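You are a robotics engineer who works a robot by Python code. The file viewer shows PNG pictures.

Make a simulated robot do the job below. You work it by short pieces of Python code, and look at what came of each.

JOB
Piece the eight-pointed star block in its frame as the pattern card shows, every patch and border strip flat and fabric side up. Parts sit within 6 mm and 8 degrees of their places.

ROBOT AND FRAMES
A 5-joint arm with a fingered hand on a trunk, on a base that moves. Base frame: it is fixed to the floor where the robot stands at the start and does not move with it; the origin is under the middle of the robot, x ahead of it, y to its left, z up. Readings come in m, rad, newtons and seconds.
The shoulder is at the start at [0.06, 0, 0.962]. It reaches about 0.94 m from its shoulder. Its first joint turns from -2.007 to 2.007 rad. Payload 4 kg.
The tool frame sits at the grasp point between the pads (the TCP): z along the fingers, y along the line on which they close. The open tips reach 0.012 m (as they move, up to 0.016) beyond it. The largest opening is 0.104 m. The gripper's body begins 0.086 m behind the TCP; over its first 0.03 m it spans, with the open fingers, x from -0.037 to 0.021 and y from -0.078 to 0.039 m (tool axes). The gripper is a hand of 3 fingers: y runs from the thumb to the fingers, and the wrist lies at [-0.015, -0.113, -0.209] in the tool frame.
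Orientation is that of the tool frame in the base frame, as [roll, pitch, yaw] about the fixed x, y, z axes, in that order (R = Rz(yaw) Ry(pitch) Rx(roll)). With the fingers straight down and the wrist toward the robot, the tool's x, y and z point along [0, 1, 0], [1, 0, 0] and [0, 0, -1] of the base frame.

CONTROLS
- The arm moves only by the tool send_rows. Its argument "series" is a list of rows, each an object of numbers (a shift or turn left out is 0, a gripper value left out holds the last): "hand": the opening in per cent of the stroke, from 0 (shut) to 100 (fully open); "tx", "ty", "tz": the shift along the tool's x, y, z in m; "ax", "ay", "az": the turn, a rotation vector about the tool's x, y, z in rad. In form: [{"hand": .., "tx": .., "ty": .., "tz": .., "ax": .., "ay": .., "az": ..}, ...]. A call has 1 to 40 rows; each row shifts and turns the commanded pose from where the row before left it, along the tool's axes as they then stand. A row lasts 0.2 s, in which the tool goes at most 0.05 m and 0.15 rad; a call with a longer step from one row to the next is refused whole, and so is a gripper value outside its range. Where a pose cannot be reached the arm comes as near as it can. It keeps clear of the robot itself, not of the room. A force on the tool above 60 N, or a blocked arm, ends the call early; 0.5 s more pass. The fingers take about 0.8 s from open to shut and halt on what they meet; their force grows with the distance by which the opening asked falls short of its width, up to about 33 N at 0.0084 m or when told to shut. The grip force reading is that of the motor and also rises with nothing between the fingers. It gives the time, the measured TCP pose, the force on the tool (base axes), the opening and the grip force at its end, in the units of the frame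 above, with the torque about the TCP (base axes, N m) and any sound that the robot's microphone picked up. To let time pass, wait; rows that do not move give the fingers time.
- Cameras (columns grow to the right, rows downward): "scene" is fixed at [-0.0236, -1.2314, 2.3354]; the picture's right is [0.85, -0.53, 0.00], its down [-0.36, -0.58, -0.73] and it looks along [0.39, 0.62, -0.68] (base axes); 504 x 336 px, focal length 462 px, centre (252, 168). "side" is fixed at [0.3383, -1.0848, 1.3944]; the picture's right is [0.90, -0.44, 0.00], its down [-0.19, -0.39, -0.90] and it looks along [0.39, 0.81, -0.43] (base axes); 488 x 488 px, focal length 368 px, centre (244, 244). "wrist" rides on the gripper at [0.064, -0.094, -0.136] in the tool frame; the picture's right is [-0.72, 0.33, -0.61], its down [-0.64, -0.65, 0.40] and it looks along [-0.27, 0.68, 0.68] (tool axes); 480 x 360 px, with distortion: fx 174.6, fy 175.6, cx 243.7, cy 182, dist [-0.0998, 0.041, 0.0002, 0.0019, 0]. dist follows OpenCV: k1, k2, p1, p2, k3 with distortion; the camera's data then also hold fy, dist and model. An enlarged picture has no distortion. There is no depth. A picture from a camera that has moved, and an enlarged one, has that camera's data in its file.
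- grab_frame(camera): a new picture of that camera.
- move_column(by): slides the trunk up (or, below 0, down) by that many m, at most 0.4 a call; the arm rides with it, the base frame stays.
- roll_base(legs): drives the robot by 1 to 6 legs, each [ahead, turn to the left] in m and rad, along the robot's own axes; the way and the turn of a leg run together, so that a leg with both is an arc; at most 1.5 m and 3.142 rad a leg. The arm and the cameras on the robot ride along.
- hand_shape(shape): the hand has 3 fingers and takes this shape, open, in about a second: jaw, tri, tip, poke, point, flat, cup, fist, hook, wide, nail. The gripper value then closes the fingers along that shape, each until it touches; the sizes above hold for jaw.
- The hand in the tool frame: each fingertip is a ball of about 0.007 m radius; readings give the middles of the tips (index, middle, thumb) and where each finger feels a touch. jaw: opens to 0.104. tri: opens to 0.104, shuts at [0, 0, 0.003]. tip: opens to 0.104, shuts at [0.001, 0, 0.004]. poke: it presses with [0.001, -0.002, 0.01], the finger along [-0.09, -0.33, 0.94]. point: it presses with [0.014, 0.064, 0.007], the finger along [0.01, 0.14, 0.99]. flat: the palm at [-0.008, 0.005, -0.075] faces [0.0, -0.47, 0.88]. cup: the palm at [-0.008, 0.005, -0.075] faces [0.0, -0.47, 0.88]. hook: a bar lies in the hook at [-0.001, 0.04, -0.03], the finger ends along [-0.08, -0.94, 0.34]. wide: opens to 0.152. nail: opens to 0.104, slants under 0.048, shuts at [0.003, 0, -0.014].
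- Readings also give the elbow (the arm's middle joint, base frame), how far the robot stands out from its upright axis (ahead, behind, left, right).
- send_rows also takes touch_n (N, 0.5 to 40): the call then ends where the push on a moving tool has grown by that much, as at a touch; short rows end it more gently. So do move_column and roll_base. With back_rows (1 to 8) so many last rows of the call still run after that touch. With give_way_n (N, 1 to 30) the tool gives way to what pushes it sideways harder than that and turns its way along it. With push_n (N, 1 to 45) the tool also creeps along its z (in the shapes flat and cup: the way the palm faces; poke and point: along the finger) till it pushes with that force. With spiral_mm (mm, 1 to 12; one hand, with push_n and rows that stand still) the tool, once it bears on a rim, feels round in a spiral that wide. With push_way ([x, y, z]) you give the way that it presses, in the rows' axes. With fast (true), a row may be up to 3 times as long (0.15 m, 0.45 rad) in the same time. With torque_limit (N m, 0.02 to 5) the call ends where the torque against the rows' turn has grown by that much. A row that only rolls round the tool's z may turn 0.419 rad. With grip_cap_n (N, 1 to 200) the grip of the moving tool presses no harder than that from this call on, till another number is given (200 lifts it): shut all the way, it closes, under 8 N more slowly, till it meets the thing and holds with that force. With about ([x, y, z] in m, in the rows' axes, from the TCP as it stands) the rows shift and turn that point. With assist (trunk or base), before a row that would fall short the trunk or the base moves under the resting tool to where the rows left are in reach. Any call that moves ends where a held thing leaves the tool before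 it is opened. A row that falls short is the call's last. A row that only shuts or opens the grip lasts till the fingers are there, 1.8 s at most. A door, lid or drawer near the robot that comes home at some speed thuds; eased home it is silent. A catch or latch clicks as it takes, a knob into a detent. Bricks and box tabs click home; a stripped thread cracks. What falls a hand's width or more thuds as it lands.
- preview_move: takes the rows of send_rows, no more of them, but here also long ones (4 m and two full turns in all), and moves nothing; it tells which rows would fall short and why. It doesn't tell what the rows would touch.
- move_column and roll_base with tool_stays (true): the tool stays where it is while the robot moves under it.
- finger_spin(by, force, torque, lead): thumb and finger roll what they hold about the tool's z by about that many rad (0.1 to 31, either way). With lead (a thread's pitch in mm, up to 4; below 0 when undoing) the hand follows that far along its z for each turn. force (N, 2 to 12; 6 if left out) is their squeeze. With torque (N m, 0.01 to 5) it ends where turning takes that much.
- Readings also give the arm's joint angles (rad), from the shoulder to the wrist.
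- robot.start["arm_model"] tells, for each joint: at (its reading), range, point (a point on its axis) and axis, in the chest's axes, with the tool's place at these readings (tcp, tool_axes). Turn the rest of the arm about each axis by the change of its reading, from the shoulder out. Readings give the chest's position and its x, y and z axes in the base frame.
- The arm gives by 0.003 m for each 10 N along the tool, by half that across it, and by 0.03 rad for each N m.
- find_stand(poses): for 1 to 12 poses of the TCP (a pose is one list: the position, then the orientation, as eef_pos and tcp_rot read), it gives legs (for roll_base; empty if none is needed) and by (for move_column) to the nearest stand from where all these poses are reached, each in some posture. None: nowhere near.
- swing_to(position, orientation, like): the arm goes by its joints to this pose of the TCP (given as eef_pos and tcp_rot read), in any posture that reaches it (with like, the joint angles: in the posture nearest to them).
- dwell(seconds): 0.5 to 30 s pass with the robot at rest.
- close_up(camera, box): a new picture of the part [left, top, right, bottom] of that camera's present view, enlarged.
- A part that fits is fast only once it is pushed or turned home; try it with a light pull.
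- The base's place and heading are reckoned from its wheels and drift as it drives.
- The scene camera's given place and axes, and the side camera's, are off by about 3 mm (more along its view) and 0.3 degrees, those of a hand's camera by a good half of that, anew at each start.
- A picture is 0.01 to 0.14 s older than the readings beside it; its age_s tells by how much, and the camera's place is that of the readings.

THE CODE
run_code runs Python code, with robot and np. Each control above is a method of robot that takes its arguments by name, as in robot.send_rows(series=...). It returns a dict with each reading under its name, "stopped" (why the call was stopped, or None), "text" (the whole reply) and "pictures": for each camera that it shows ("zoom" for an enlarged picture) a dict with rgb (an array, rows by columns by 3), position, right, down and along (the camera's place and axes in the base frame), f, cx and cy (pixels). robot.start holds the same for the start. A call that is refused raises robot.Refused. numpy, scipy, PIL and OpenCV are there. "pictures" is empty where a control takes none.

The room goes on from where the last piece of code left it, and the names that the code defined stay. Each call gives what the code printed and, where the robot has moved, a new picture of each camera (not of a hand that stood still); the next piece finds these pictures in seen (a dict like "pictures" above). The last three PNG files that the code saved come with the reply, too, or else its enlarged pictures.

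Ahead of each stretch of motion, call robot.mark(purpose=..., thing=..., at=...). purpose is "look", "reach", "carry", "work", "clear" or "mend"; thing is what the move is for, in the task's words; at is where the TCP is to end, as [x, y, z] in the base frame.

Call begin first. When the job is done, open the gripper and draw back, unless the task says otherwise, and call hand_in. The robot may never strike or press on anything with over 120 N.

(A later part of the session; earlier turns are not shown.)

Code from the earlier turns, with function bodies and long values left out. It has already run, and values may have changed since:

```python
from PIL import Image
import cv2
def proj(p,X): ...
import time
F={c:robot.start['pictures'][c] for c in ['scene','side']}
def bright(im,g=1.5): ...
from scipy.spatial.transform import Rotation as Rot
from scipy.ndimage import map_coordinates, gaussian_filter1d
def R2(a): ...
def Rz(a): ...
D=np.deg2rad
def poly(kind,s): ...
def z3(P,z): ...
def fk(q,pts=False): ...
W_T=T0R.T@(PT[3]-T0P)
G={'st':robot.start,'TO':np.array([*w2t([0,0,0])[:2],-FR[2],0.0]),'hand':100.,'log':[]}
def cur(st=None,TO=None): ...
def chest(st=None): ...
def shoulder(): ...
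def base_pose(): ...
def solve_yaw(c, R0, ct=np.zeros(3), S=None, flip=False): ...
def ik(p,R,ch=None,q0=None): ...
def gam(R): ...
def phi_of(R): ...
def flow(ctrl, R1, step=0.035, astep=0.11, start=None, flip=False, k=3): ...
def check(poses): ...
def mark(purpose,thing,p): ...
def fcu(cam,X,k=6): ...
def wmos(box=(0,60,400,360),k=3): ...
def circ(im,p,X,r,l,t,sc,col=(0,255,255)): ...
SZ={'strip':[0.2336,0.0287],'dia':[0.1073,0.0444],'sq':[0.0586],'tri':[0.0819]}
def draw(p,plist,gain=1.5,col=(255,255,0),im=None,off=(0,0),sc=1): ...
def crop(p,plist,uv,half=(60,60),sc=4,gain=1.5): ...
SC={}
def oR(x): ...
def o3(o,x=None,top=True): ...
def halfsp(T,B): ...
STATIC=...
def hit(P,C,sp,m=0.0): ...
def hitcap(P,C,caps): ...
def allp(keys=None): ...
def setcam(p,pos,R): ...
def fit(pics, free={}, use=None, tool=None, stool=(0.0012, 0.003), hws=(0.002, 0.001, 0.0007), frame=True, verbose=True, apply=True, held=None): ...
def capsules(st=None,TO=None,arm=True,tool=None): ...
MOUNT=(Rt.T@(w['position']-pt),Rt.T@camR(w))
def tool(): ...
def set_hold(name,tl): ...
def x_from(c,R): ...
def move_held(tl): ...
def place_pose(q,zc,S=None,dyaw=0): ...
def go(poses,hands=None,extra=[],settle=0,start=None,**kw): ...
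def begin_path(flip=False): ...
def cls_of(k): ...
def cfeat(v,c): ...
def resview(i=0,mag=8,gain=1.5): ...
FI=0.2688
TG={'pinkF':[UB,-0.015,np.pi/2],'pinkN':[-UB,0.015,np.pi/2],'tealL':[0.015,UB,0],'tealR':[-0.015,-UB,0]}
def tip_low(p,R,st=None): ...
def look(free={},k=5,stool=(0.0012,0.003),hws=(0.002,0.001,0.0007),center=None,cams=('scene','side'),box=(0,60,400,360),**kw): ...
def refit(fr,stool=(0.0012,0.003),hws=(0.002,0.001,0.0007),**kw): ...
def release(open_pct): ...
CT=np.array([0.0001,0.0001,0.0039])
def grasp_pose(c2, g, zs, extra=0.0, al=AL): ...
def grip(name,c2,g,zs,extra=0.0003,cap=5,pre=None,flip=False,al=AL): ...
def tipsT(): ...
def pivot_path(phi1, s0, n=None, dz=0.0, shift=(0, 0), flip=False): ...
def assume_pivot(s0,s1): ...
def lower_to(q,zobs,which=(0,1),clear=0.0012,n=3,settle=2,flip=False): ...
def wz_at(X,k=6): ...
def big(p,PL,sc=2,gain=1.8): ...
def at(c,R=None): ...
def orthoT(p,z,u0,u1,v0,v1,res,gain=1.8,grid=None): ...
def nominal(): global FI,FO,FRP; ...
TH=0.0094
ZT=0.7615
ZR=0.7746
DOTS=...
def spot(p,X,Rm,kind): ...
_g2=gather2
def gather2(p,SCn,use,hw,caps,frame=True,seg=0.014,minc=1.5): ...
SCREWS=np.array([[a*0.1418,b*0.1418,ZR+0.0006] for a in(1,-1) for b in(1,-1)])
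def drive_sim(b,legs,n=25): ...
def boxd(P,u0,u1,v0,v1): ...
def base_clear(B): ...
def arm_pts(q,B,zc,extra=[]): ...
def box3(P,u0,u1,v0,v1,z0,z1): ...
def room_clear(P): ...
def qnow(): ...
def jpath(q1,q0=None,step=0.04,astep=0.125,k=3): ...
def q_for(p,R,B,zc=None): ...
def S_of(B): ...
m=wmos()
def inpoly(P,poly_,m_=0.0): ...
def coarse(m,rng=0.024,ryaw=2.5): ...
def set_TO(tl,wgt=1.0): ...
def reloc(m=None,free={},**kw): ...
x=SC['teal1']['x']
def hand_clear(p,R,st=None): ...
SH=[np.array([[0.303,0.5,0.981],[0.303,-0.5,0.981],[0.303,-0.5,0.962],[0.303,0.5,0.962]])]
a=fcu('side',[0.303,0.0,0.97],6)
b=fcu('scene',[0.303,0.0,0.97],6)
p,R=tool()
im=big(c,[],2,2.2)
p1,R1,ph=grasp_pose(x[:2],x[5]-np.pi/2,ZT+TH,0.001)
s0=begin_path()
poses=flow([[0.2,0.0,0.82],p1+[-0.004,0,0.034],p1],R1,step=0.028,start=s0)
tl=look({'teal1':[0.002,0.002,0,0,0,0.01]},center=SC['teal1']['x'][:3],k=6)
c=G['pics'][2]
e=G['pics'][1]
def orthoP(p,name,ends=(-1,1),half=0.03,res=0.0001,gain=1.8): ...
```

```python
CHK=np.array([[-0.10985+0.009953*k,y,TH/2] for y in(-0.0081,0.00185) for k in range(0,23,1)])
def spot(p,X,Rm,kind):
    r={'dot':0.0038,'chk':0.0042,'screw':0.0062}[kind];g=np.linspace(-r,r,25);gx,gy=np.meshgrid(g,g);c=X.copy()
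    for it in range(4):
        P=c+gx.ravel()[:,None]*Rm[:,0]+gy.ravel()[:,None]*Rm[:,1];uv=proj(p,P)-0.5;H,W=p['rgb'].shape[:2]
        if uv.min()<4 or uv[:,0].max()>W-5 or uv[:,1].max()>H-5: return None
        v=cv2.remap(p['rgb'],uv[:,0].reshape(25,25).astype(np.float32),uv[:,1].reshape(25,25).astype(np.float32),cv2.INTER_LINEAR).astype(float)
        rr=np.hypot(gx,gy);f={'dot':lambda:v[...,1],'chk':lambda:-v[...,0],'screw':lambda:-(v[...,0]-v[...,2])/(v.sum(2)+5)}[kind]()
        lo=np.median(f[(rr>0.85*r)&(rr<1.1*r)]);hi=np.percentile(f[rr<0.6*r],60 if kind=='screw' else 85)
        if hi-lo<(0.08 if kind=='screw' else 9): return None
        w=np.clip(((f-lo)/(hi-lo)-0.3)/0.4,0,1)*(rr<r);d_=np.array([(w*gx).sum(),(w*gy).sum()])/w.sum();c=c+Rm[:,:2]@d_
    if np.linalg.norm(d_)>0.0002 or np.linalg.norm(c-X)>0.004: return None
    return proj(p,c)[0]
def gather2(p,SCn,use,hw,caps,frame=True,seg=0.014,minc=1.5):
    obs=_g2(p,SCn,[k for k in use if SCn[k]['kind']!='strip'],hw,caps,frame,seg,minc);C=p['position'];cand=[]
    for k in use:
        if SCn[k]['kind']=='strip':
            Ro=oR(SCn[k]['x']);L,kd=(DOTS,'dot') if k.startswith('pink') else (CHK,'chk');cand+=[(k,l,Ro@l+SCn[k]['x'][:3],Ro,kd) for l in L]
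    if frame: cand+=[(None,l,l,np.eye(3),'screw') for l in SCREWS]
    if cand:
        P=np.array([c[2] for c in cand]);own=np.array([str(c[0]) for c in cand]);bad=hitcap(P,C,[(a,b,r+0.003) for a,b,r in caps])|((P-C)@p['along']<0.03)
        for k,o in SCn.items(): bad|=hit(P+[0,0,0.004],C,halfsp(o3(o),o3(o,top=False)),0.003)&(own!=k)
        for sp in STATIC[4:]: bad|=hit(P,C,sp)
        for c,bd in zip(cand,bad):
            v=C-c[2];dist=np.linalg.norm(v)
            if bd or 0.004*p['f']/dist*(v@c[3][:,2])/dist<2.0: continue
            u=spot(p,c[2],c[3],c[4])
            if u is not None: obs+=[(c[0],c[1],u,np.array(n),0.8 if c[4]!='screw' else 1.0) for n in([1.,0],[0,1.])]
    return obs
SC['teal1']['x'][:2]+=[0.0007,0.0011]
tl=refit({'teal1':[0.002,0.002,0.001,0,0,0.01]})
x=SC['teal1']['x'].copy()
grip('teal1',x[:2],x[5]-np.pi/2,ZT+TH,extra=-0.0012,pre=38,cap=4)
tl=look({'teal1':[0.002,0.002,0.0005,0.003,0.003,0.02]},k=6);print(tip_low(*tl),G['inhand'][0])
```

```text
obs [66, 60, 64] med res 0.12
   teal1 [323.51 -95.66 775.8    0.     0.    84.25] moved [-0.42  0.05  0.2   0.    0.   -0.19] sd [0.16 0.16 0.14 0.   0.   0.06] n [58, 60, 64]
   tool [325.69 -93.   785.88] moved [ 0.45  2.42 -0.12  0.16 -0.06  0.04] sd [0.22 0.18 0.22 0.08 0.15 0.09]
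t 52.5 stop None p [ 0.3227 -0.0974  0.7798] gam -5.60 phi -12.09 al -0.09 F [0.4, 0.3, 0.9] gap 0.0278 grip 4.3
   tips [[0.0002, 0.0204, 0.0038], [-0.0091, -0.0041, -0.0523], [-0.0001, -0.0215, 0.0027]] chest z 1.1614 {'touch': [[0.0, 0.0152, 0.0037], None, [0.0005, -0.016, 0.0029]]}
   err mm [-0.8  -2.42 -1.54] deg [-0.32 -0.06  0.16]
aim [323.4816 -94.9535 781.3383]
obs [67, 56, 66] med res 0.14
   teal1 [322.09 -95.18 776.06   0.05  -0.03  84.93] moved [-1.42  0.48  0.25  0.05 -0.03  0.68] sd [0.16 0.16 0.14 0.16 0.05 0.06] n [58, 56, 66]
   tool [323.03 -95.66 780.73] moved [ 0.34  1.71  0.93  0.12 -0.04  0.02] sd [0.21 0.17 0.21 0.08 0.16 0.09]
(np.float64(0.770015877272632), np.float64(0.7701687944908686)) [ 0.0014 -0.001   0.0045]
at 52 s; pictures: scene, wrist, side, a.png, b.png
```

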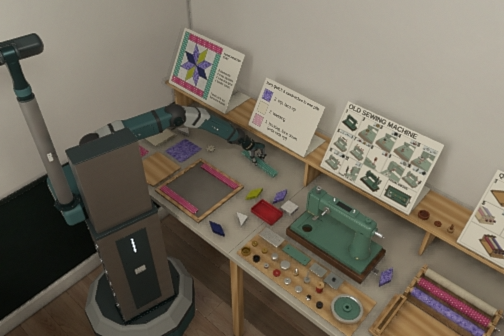

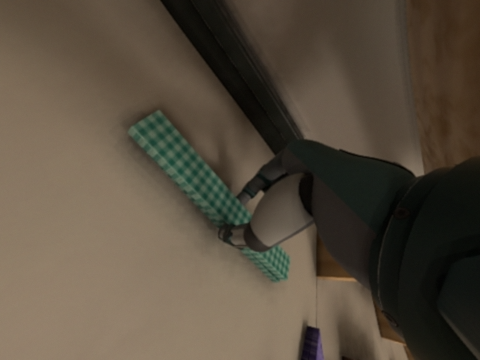

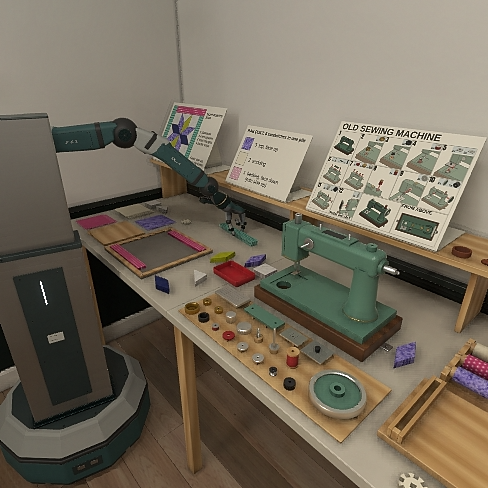

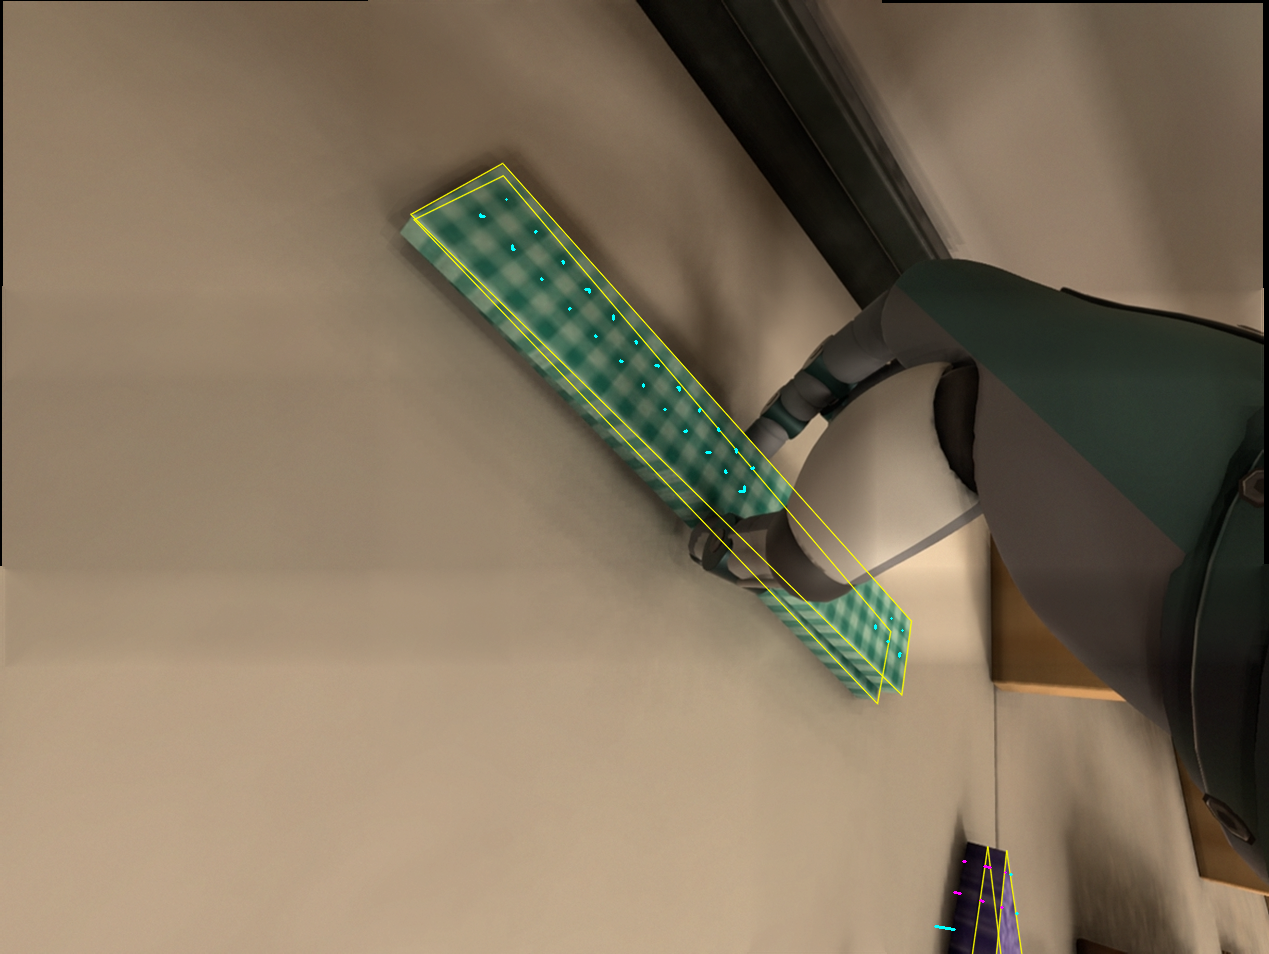

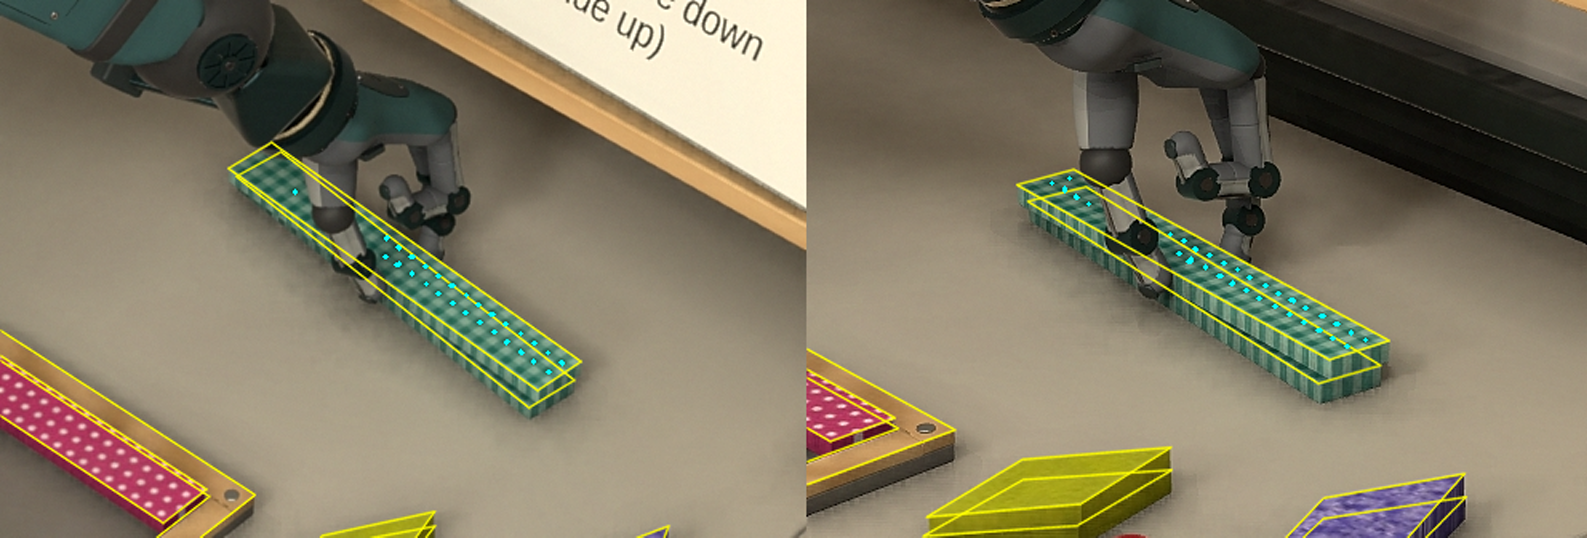

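```python
s0=begin_path();pv=pivot_path(D(-30.5),s0,dz=0.0003);check(pv);print([round(hand_clear(*q),3) for q in pv],np.rad2deg(gam(pv[-1][1])))
mark('work','teal border strip',pv[-1][0])
ih0=G['inhand']
go(pv,settle=1);print(G['st']['wrist_torque'])
SC['teal1']['x']=np.array([0.3221,-0.0952,0.7760,0,0,D(84.93)]);assume_pivot(s0,cur())
G['pics']=[wmos()]+[fcu(cm,SC['teal1']['x'][:3],6) for cm in F]
tl=cur();w=setcam(G['pics'][0],tl[0]+tl[1]@MOUNT[0],tl[1]@MOUNT[1])
Image.fromarray(draw(w,allp())).save('a.png')
Image.fromarray(big(G['pics'][2],allp(),3)).save('b.png')
```

```text
n 7 bad [] q_end [ 1.6731  1.3041  1.1343 -0.1106 -0.773 ] wrist dist 0.626 0.647
[np.float64(0.014), np.float64(0.016), np.float64(0.019), np.float64(0.023), np.float64(0.026), np.float64(0.031), np.float64(0.033)] 14.274956222275918
t 54.4 stop None p [ 0.3218 -0.0969  0.7798] gam 14.31 phi -30.54 al 0.03 F [-0.2, -0.5, -1.0] gap 0.0269 grip 3.8
   tips [[-0.0003, 0.0209, 0.0042], [-0.0082, -0.0035, -0.0549], [-0.0003, -0.0215, 0.003]] chest z 1.1614 {'touch': [[0.0003, 0.0157, 0.0034], None, [-0.0002, -0.0155, 0.0031]]}
   err mm [-0.71 -2.33 -0.81] deg [-0.07  0.13  0.03]
[-0.04, -0.02, 0.0]
at 54 s; pictures: scene, wrist, side, a.png, b.png
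```

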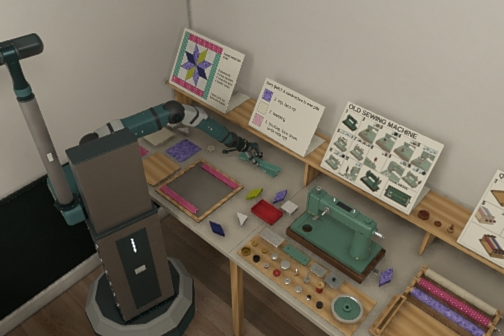

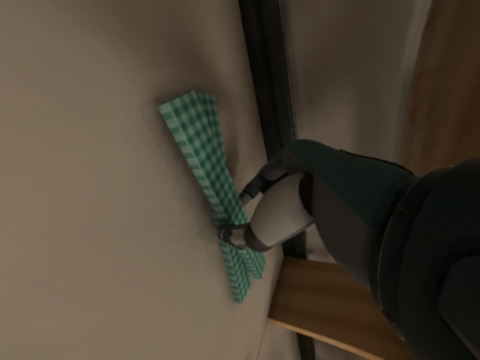

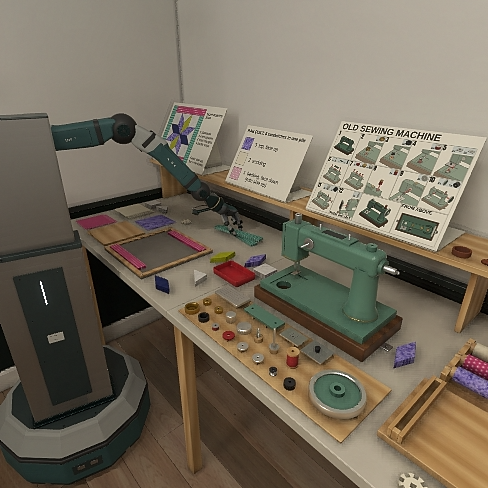

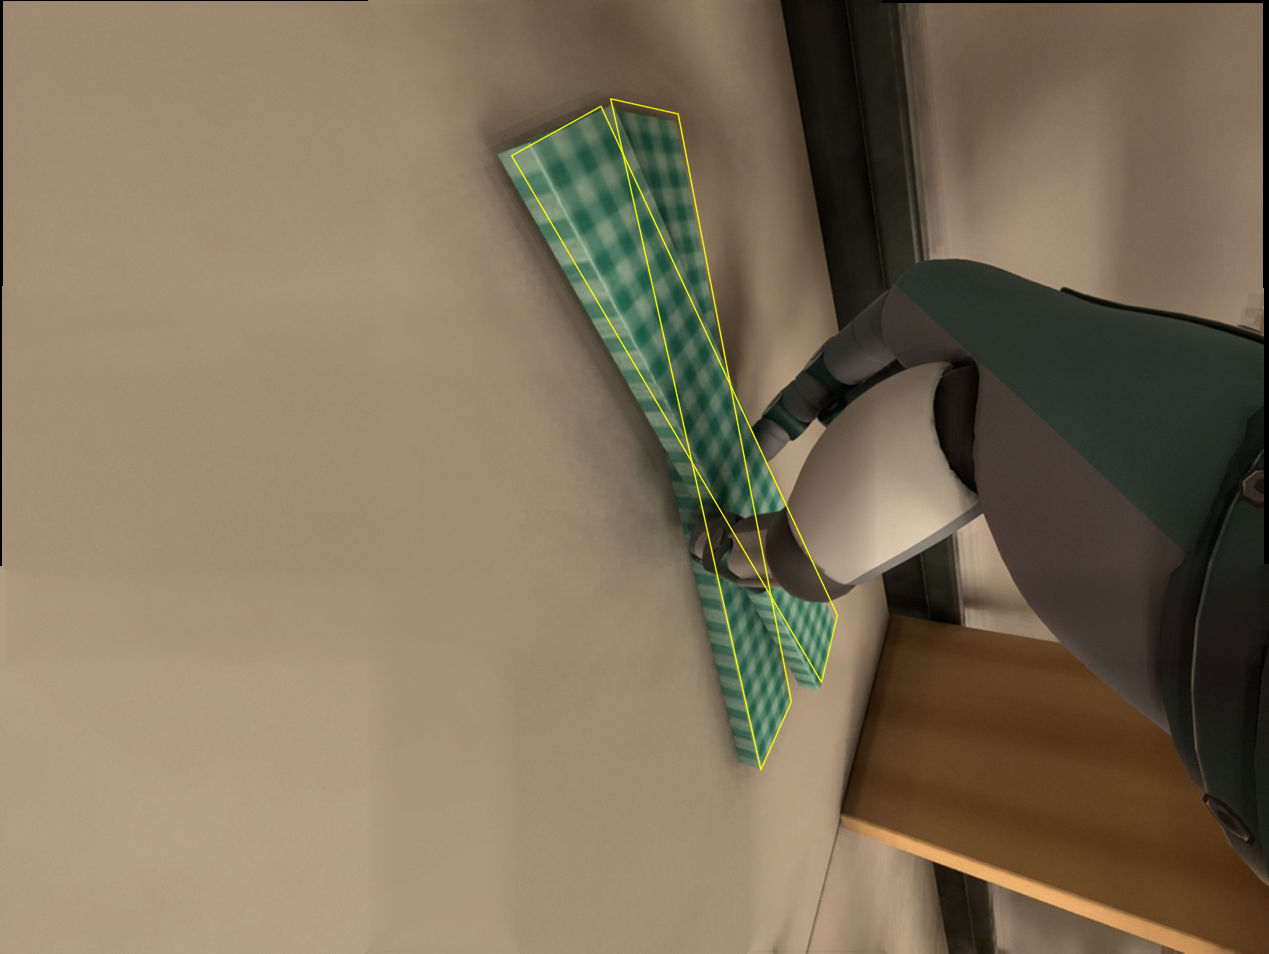

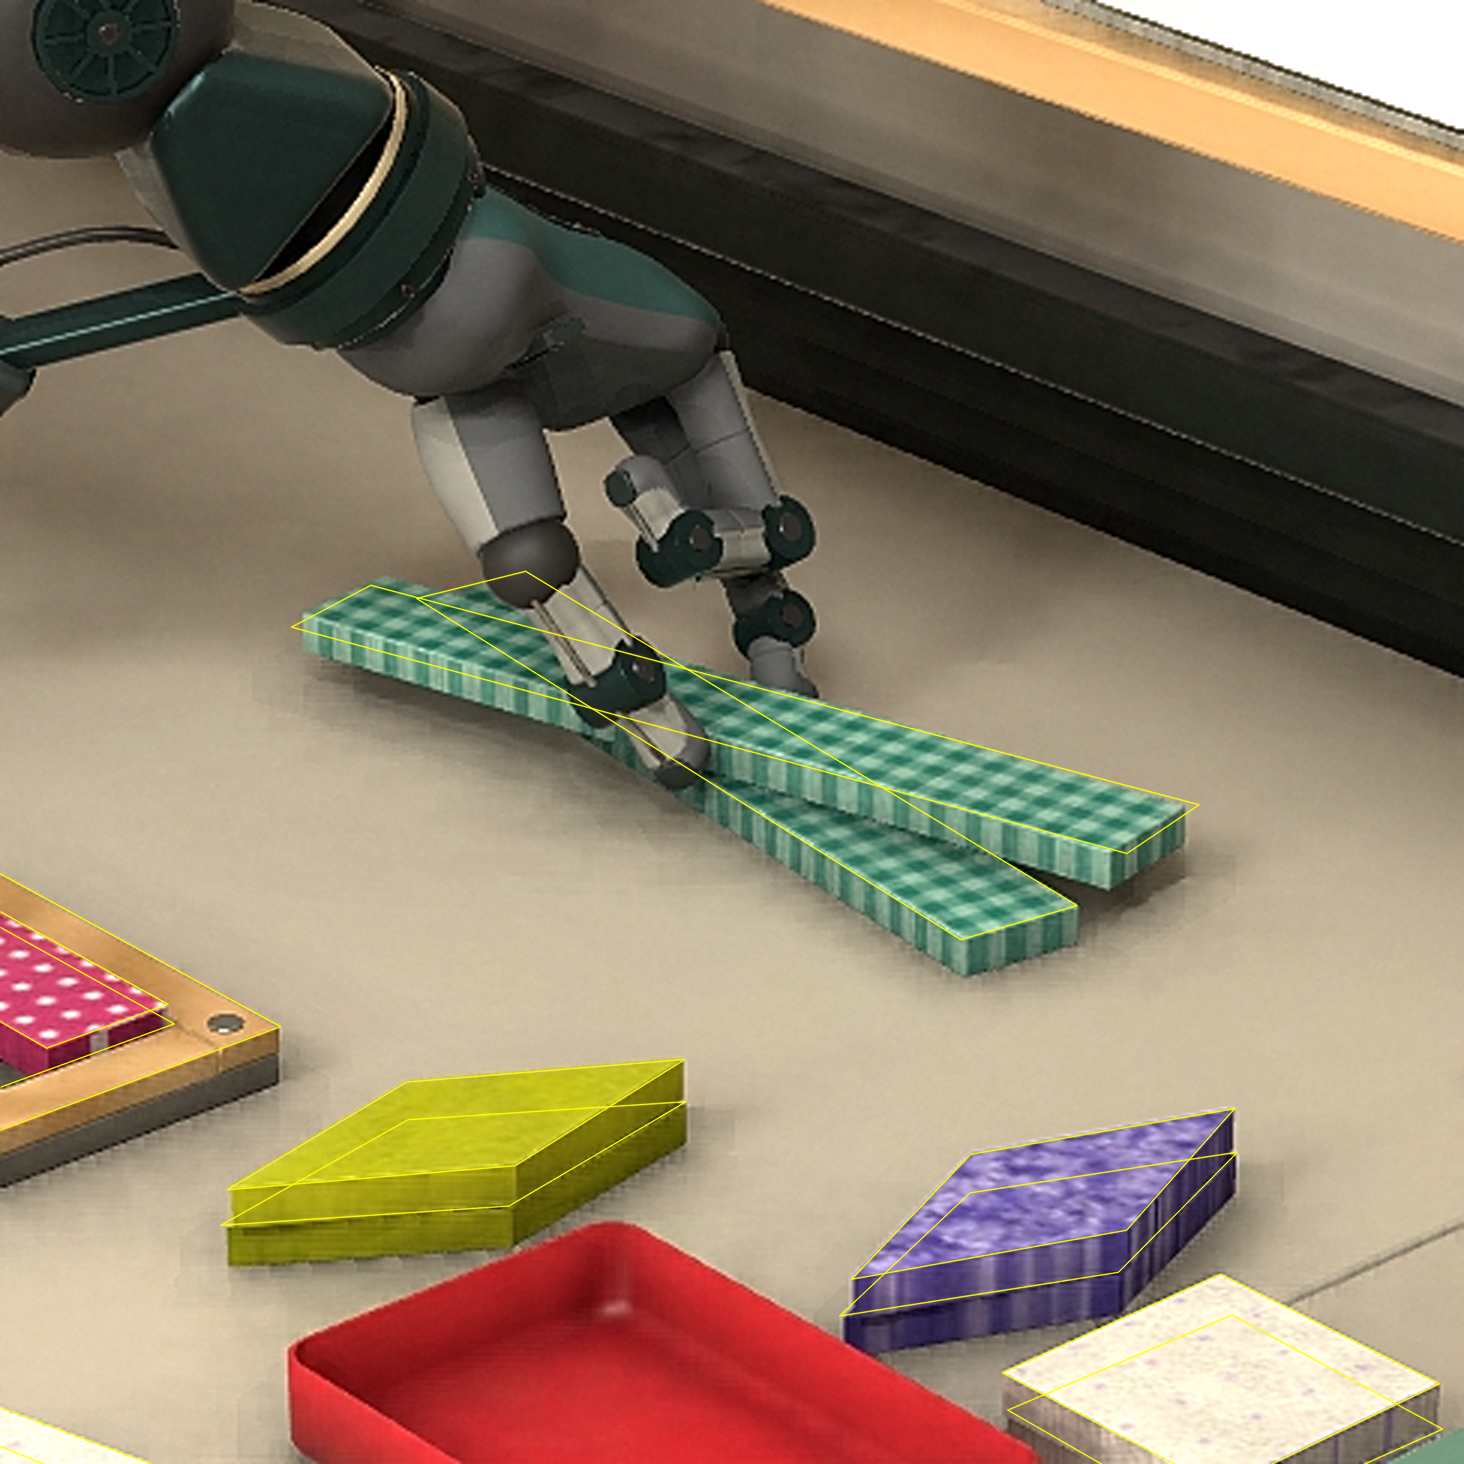

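```python
g_spot=gather2
def g_edge(p,SCn,use,hw,caps,frame=True,seg=0.014,minc=1.5):
    hd=G.get('edge_for')
    return g_spot(p,SCn,[k for k in use if k!=hd],hw,caps,frame,seg,minc)+(_g2(p,SCn,[hd],hw,caps,False,seg,minc) if hd in use else [])
def track(name,sig,hws=(0.005,0.003,0.002),**kw):
    global gather2
    G['edge_for']=name;gather2=g_edge
    try: fit(G['pics'],free={name:sig},hws=hws,verbose=False,**kw)
    finally: gather2=g_spot
SC['teal1']['x'][5]-=D(2.0)
track('teal1',[0.003,0.003,0.002,0.01,0.04,0.04])
tl=refit({'teal1':[0.002,0.002,0.002,0.02,0.03,0.02],'teal2':[0.002,0.002,0,0,0,0.02]});print(G['inhand'][0],np.rad2deg(SC['teal1']['x'][5]-np.pi/2-gam(tl[1])))
```

```text
obs [88, 82, 88] med res 0.15
   teal1 [321.74 -95.89 776.32   0.74   0.17 102.27] moved [-0.44  0.01  0.24 -0.23 -0.04  0.15] sd [0.12 0.11 0.1  0.47 0.05 0.07] n [56, 64, 70]
   teal2 [323.   -94.76 766.2    0.     0.    82.56] moved [0.15 0.32 0.   0.   0.   0.31] sd [0.16 0.12 0.   0.   0.   0.1 ] n [32, 18, 18]
   tool [322.09 -94.92 780.64] moved [ 0.31  1.98  0.84  0.02 -0.01 -0.06] sd [0.17 0.13 0.13 0.07 0.16 0.09]
[ 0.0015 -0.0006  0.0042] -1.9862892245668677
at 54 s; pictures: a.png, b.png
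```

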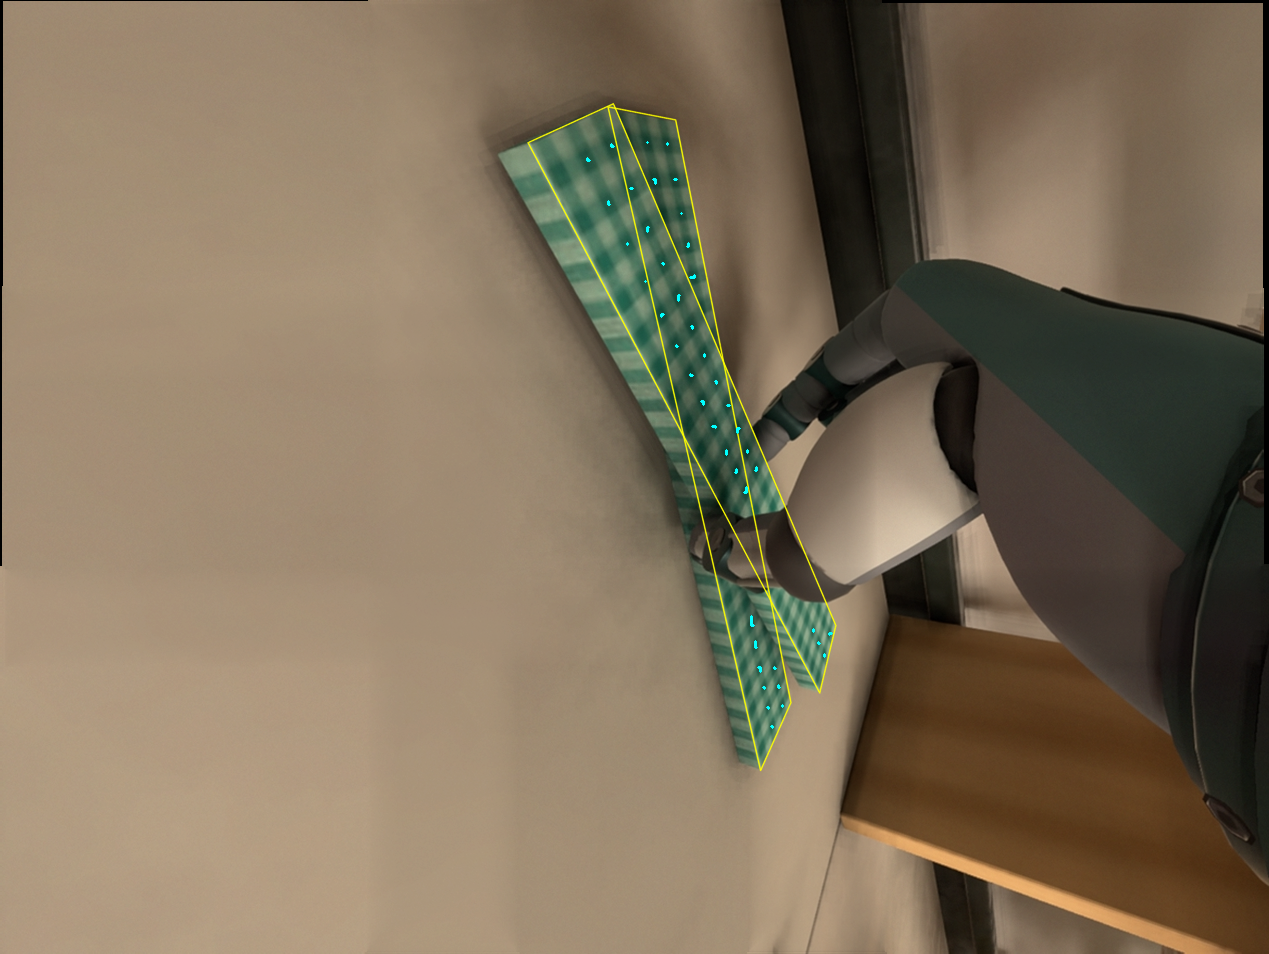

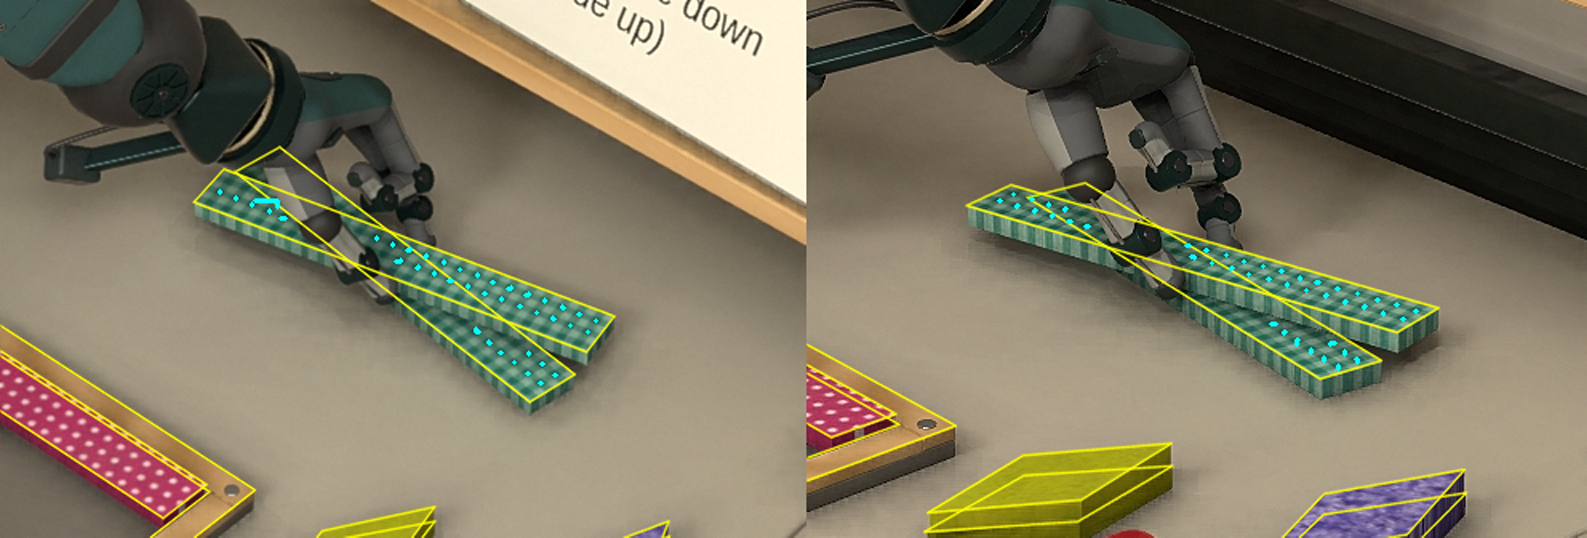

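```python
from scipy.optimize import minimize
def plan_drive(b,S,hrng,nlegs=3,marg=0.045,arm=None,tries=40,seed=0,wturn=0.25):
    rs_=np.random.RandomState(seed);best=None;zc=chest()[0][2];m0=min(marg,base_clear(np.array([b]))[0]-0.002)
    if arm is not None: AL_=arm_pts(arm[0],np.array([[0,0,0.]]),zc,arm[1])[0]
    def ev(x):
        B=drive_sim(b,x.reshape(-1,2),8);e=B[-1];cl=base_clear(B)-m0
        if arm is not None:
            c_,s_=np.cos(B[:,2,None]),np.sin(B[:,2,None]);P=np.stack([B[:,0,None]+AL_[:,0]*c_-AL_[:,1]*s_,B[:,1,None]+AL_[:,0]*s_+AL_[:,1]*c_,np.tile(AL_[:,2],(len(B),1))],-1);cl=np.r_[cl,room_clear(P).min(1)[1:]-0.04]
        return e,cl
    def cost(x): L=x.reshape(-1,2);return np.sqrt(L[:,0]**2+(wturn*L[:,1])**2+1e-4).sum()
    cons=[{'type':'eq','fun':lambda x:(lambda e:e[:2]+0.06*np.array([np.cos(e[2]),np.sin(e[2])])-S[:2])(ev(x)[0])},{'type':'ineq','fun':lambda x:(lambda r:np.r_[r[1],r[0][2]-hrng[0],hrng[1]-r[0][2]])(ev(x))}]
    for t in range(tries):
        x0=(rs_.randn(nlegs,2)*[0.3,0.5]).ravel();r=minimize(cost,x0,method='SLSQP',constraints=cons,options={'maxiter':60})
        if r.success and abs(cons[0]['fun'](r.x)).max()<1e-3 and cons[1]['fun'](r.x).min()>-1e-3 and (best is None or r.fun<best.fun): best=r
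    if best is None: print('no plan',nlegs);return None
    L=best.x.reshape(-1,2);B=drive_sim(b,L);print('legs',np.round(L*[1,57.3],3).tolist(),'cost %.2f'%best.fun,'end',B[-1,:2],np.rad2deg(B[-1,2]).round(1),'clear %.3f'%base_clear(B).min());return L
set_TO(tl,0.7)
for S in([-0.44,-0.55],[-0.42,-0.56],[-0.42,-0.58],[-0.43,-0.53],[-0.41,-0.60]):
    S=np.array([*S,1.16]);p1,R1,dl=place_pose(TG['tealL'],0.785,S);h=D(70);B=np.array([S[0]-0.06*np.cos(h),S[1]-0.06*np.sin(h),h])
    print(S,np.rad2deg(dl).round(1),q_for(p1,R1,B)[2],q_for(p1,R1,B,1.08)[2],base_clear(B[None]), np.rad2deg(np.arctan2(-0.910-S[1],0.154-S[0])))
s0=begin_path();pc,Rc=solve_yaw(np.array([0.09,0.10,0.88]),s0[1]);qc=ik(pc,Rc);print(qc)
ex=[G['inhand'][0]+G['inhand'][1]@[s_*0.117,0,0] for s_ in(1,-1)]
t0=time.time()
for nl in(2,3): L=plan_drive(base_pose(),np.array([-0.425,-0.57]),(D(40),D(74)),nl,arm=(qc[0],ex),tries=12)
print(time.time()-t0)
```

```text
[-0.44 -0.55  1.16] -5.7 0.9876882634749684 0.9748537488743894 [0.0519] -31.218402764346376
[-0.42 -0.56  1.16] -3.2 0.9790186034226828 0.9664628099426824 [0.0422] -31.37300514010846
[-0.42 -0.58  1.16] -2.0 0.9928527845561642 0.9806456237308516 [0.0552] -29.895150887424307
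[-0.43 -0.53  1.16] -6.1 0.9670184684587311 0.9538352793681654 [0.0321] -33.051446749581494
[-0.41 -0.6   1.16] -0.1 1.0001537267297387 0.9883004974530263 [0.0617] -28.79519244192554
(array([ 1.4495,  0.6312,  2.3624, -0.6642, -0.7753]), (np.float64(6.933525259857925e-05), 5.709156709011936e-05), np.float64(0.33306428971475605), True)
no plan 2
no plan 3
9.168359994888306
at 54 s; pictures: none, as the robot has not moved
```

```python
UB=0.134-0.01565
TG={'tealL':[0.016,UB-0.0008,np.pi],'tealR':[-0.016,-UB+0.0008,0]}
for S in([-0.44,-0.55],[-0.42,-0.56],[-0.42,-0.58],[-0.43,-0.53],[-0.41,-0.60],[-0.40,-0.58]):
    S=np.array([*S,1.16]);p1,R1,dl=place_pose(TG['tealL'],0.785,S);h=D(70);B=np.array([S[0]-0.06*np.cos(h),S[1]-0.06*np.sin(h),h])
    print(S,np.rad2deg(dl).round(1),np.rad2deg(phi_of(R1)).round(1),q_for(p1,R1,B)[2],q_for(p1,R1,B,1.06)[2],base_clear(B[None]))
b=base_pose();print(b,base_clear(b[None]),room_clear(arm_pts(qc[0],b[None],1.16,ex)))
L=np.array([[-0.45,D(-4)],[-0.30,D(40)],[0,D(-40)]]);B=drive_sim(b,L,6);print(np.column_stack([B[:,:2],np.rad2deg(B[:,2]),base_clear(B),room_clear(arm_pts(qc[0],B,1.16,ex)).min(1)]))
```

```text
[-0.44 -0.55  1.16] -2.3 -32.6 0.6825274517950554 0.6616434217477808 [0.0519]
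[-0.42 -0.56  1.16] -0.3 -30.7 0.6829331124068374 0.662575939194356 [0.0422]
[-0.42 -0.58  1.16] 0.6 -29.8 0.7005596287282989 0.6809420473744521 [0.0552]
[-0.43 -0.53  1.16] -2.5 -32.9 0.6609049991652101 0.6392472668499335 [0.0321]
[-0.41 -0.6   1.16] 2.1 -28.3 0.714350806719829 0.6954634977069909 [0.0617]
[-0.4  -0.58  1.16] 2.0 -28.4 0.692652364457936 0.6731333343906556 [0.0405]
[-0.3853  0.1111  1.33  ] [0.0983] [[0.2279 0.1918 0.3532 0.3564 0.4281 0.4007 0.2765 0.1842]]
[[ -0.3853   0.1111  76.2039   0.0983   0.1842]
 [ -0.4036   0.0384  75.5372   0.1174   0.2019]
 [ -0.4228  -0.0341  74.8705   0.0741   0.2208]
 [ -0.4428  -0.1064  74.2039   0.0391   0.1479]
 [ -0.4636  -0.1784  73.5372   0.0179   0.073 ]
 [ -0.4853  -0.2502  72.8705   0.0129   0.0398]
 [ -0.5078  -0.3218  72.2039   0.0251   0.0398]
 [ -0.5203  -0.3702  78.8705   0.0373   0.0398]
 [ -0.5271  -0.4197  85.5372   0.0462   0.0398]
 [ -0.5281  -0.4696  92.2039   0.0556   0.0398]
 [ -0.5232  -0.5194  98.8705   0.0656   0.0398]
 [ -0.5127  -0.5682 105.5372   0.0759   0.0398]
 [ -0.4965  -0.6155 112.2039   0.0865   0.0398]
 [ -0.4965  -0.6155 105.5372   0.0865   0.0398]
 [ -0.4965  -0.6155  98.8705   0.0865   0.0398]
 [ -0.4965  -0.6155  92.2039   0.0865   0.039 ]
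 [ -0.4965  -0.6155  85.5372   0.0865   0.039 ]
 [ -0.4965  -0.6155  78.8705   0.0865   0.039 ]
 [ -0.4965  -0.6155  72.2039   0.0865   0.039 ]]
at 54 s; pictures: none, as the robot has not moved
```

```python
s0=begin_path();pc=np.array([0.10,0.09,0.90])
poses=flow([s0[0]+[-0.005,0,0.04],[0.2,0.0,0.84],pc],s0[1],step=0.032,start=s0);check(poses);print([round(hand_clear(*q),3) for q in poses])
mark('carry',G['thing'],[0.016,0.118,0.79])
go(poses)
G['pics']=[wmos()]+[fcu(cm,SC['teal1']['x'][:3],6) for cm in F]
track('teal1',[0.003,0.003,0.002,0.01,0.05,0.05])
tl=refit({'teal1':[0.002,0.002,0.002,0.02,0.03,0.02]});print(G['inhand'][0],np.rad2deg(SC['teal1']['x'][5]-np.pi/2-gam(tl[1])))
```

```text
n 12 bad [] q_end [ 1.4678  0.5761  2.3424 -0.589  -0.7753] wrist dist 0.339 0.619
[np.float64(0.029), np.float64(0.034), np.float64(0.037), np.float64(0.043), np.float64(0.054), np.float64(0.07), np.float64(0.088), np.float64(0.104), np.float64(0.122), np.float64(0.141), np.float64(0.154), np.float64(0.161)]
t 57.2 stop None p [0.0988 0.0916 0.8977] gam 26.22 phi -30.71 al -0.32 F [0.1, 0.1, -0.5] gap 0.0268 grip 4.1
   tips [[-0.0003, 0.0209, 0.0042], [-0.0082, -0.0035, -0.0549], [-0.0003, -0.0215, 0.003]] chest z 1.1614 {'touch': [[-0.0001, 0.0151, 0.0042], None, [0.0, -0.0143, 0.0032]]}
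   err mm [-1.17  1.55 -2.3 ] deg [-0.02 -0.39  0.13]
obs [170, 20, 0] med res 0.31
   teal1 [ 98.66  90.38 893.9    0.9    2.48 112.31] moved [ 1.2  -0.   -0.42  0.66 -0.32  1.15] sd [0.25 0.17 0.23 0.93 0.15 0.16] n [16, 20, 0]
   tool [ 98.68  91.5  898.69] moved [-0.15 -0.05  0.99  0.2   0.28  0.06] sd [0.31 0.1  0.24 0.04 0.08 0.05]
Traceback (most recent call last):
  File "code55", line 8, in <module>
    tl=refit({'teal1':[0.002,0.002,0.002,0.02,0.03,0.02]});print(G['inhand'][0],np.rad2deg(SC['teal1']['x'][5]-np.pi/2-gam(tl[1])))
  File "code31", line 21, in refit
    ims=[resview(i) for i in range(1,len(G['pics']))];ims=[i[(i.shape[0]-336)//2:][:336] for i in ims]
         ~~~~~~~^^^
  File "code28", line 82, in resview
    p=G['cams'][i];im=draw(p,allp(),gain);ks,L,mm,nr,wg=G['obs'][i]
                                          ^^^^^^^^^^^^^
TypeError: cannot unpack non-iterable NoneType object
at 57 s; pictures: scene, wrist, side, a.png
```

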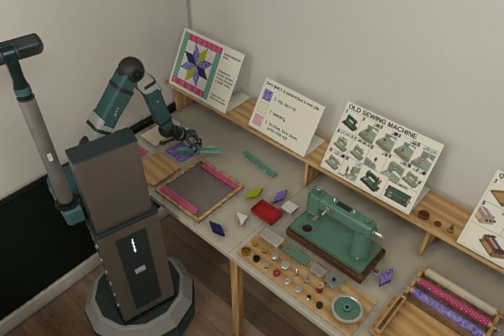

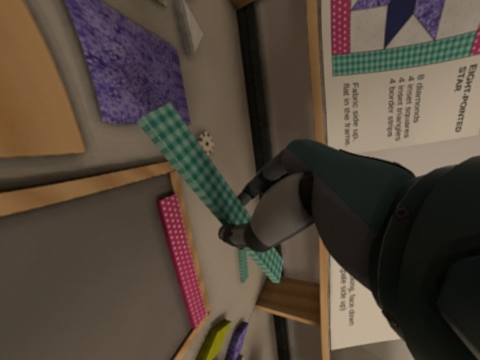

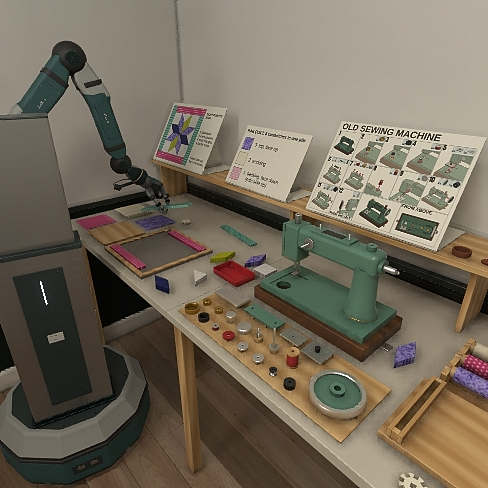

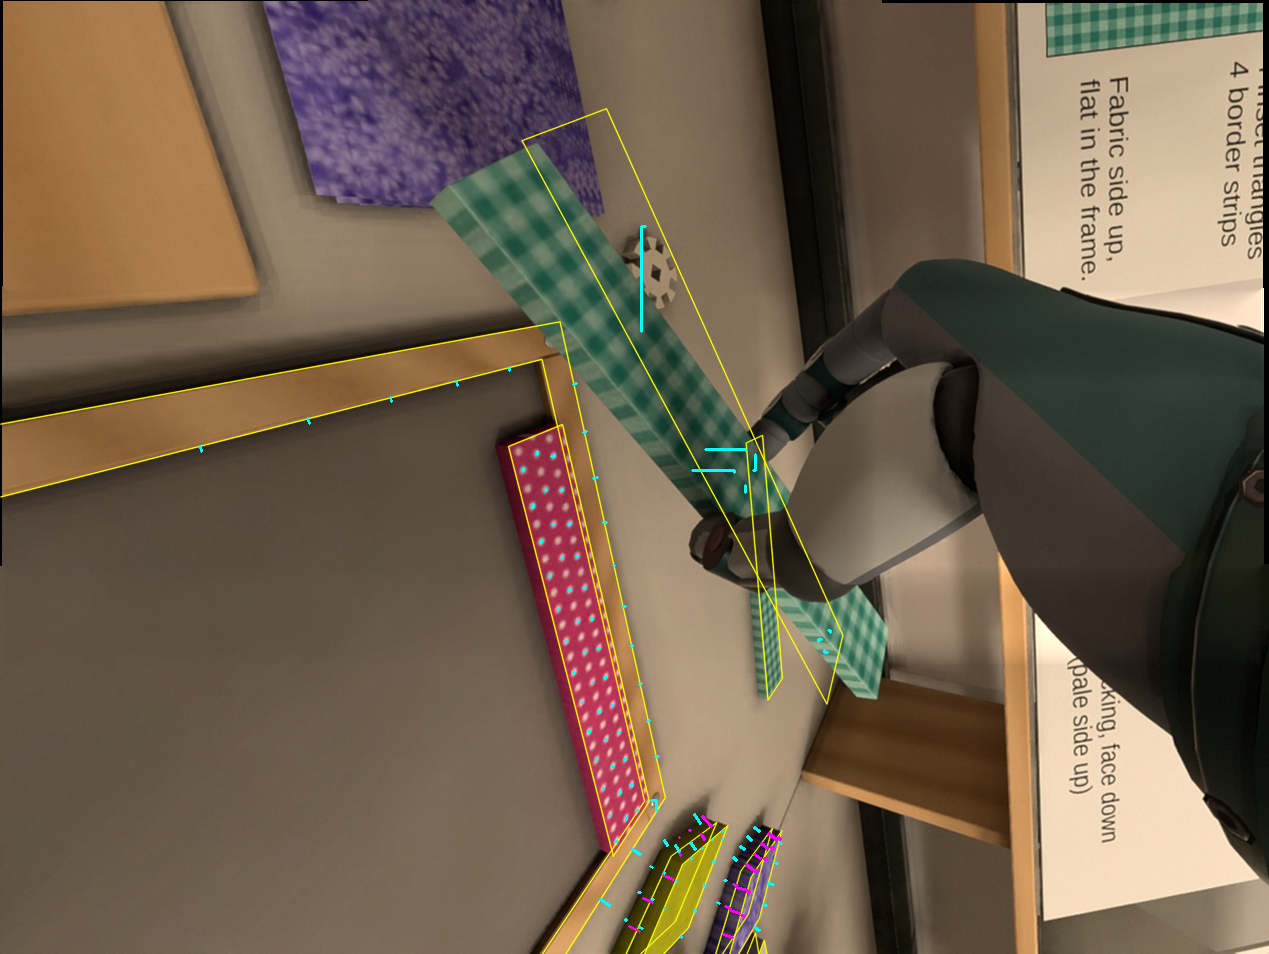

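```python
_rv=resview
def resview(i=0,mag=8,gain=1.5):
    return draw(G['cams'][i],allp(),gain) if G['obs'][i] is None else _rv(i,mag,gain)
def hold_search(name,rng=(-25,25),yaws=(-3,-1.5,0,1.5,3),tl=None):
    # turn the held piece about the pinch line and match its colour in all present pictures
    tl=tl or tool();t,Rp=G['inhand'];c=cls_of(name);o=SC[name];Pl=poly(o['kind'],SZ[o['kind']])
    gx=np.arange(Pl[:,0].min(),Pl[:,0].max(),0.002);gy=np.arange(Pl[:,1].min(),Pl[:,1].max(),0.002);P=np.array(np.meshgrid(gx,gy)).reshape(2,-1).T;P=P[inpoly(P,Pl)];P=np.vstack([z3(P,TH/2),z3(P,-TH/2)])
    cams=[setcam(p,tl[0]+tl[1]@MOUNT[0],tl[1]@MOUNT[1]) if p['cam']=='wrist' else p for p in G['pics']]
    maps=[cv2.GaussianBlur(cfeat(cv2.GaussianBlur(p['rgb'],(0,0),1),c),(0,0),1.5) for p in cams];best=(-1,)
    for a in np.arange(rng[0],rng[1]+0.1,0.5):
        for y in yaws:
            Rr=Rot.from_rotvec([0,D(a),0]).as_matrix();R=tl[1]@Rr@Rp@Rz(D(y));cc=tl[0]+tl[1]@(CT+Rr@(t-CT));X=P@R.T+cc;s=0
            for p,mp in zip(cams,maps):
                uv=proj(p,X)-0.5;s+=map_coordinates(mp,[uv[:,1],uv[:,0]],order=1,mode='constant').mean()
            if s>best[0]: best=(s,a,y,x_from(cc,R))
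    print('hold search',best[:3]);SC[name]['x']=best[3];set_hold(name,tl)
def hold_phi(): 
    # lean of the hand (about the pinch line) at which the held piece is level
    n=G['inhand'][1][:,2];return np.rad2deg(np.arctan2(n[0],-n[2]))
G['tool']=tl=fit(G['pics'][:1],use=[k for k in SC if k!='teal1'])[1]
SC['teal1']['x']=x_from(tl[0]+tl[1]@ih0[0],tl[1]@ih0[1]);set_hold('teal1',tl);print('at grip',hold_phi())
hold_search('teal1')
track('teal1',[0.002,0.002,0.002,0.01,0.03,0.03],hws=(0.002,))
tl=refit({'teal1':[0.002,0.002,0.002,0.02,0.03,0.02]});print(G['inhand'][0],hold_phi())
```

```text
obs [154] med res 0.29
   tool [ 98.76  91.52 898.69] moved [-0.07 -0.03  0.99  0.19  0.32  0.05] sd [0.33 0.11 0.25 0.04 0.09 0.05]
at grip -11.989676288535595
hold search (np.float32(2.5371778), np.float64(5.0), -3)
obs [211, 72, 0] med res 0.20
   teal1 [ 99.31  89.88 893.65   0.65  13.13 114.64] moved [-0.41 -0.1   0.16 -0.12 -0.07  0.03] sd [0.12 0.09 0.12 0.55 0.07 0.09] n [58, 72, 0]
   tool [ 99.02  91.38 898.32] moved [ 0.19 -0.18  0.62  0.16  0.29  0.02] sd [0.18 0.09 0.16 0.03 0.06 0.04]
[ 0.0011 -0.0004  0.0048] -17.329333219925147
at 57 s; pictures: a.png, b.png
```

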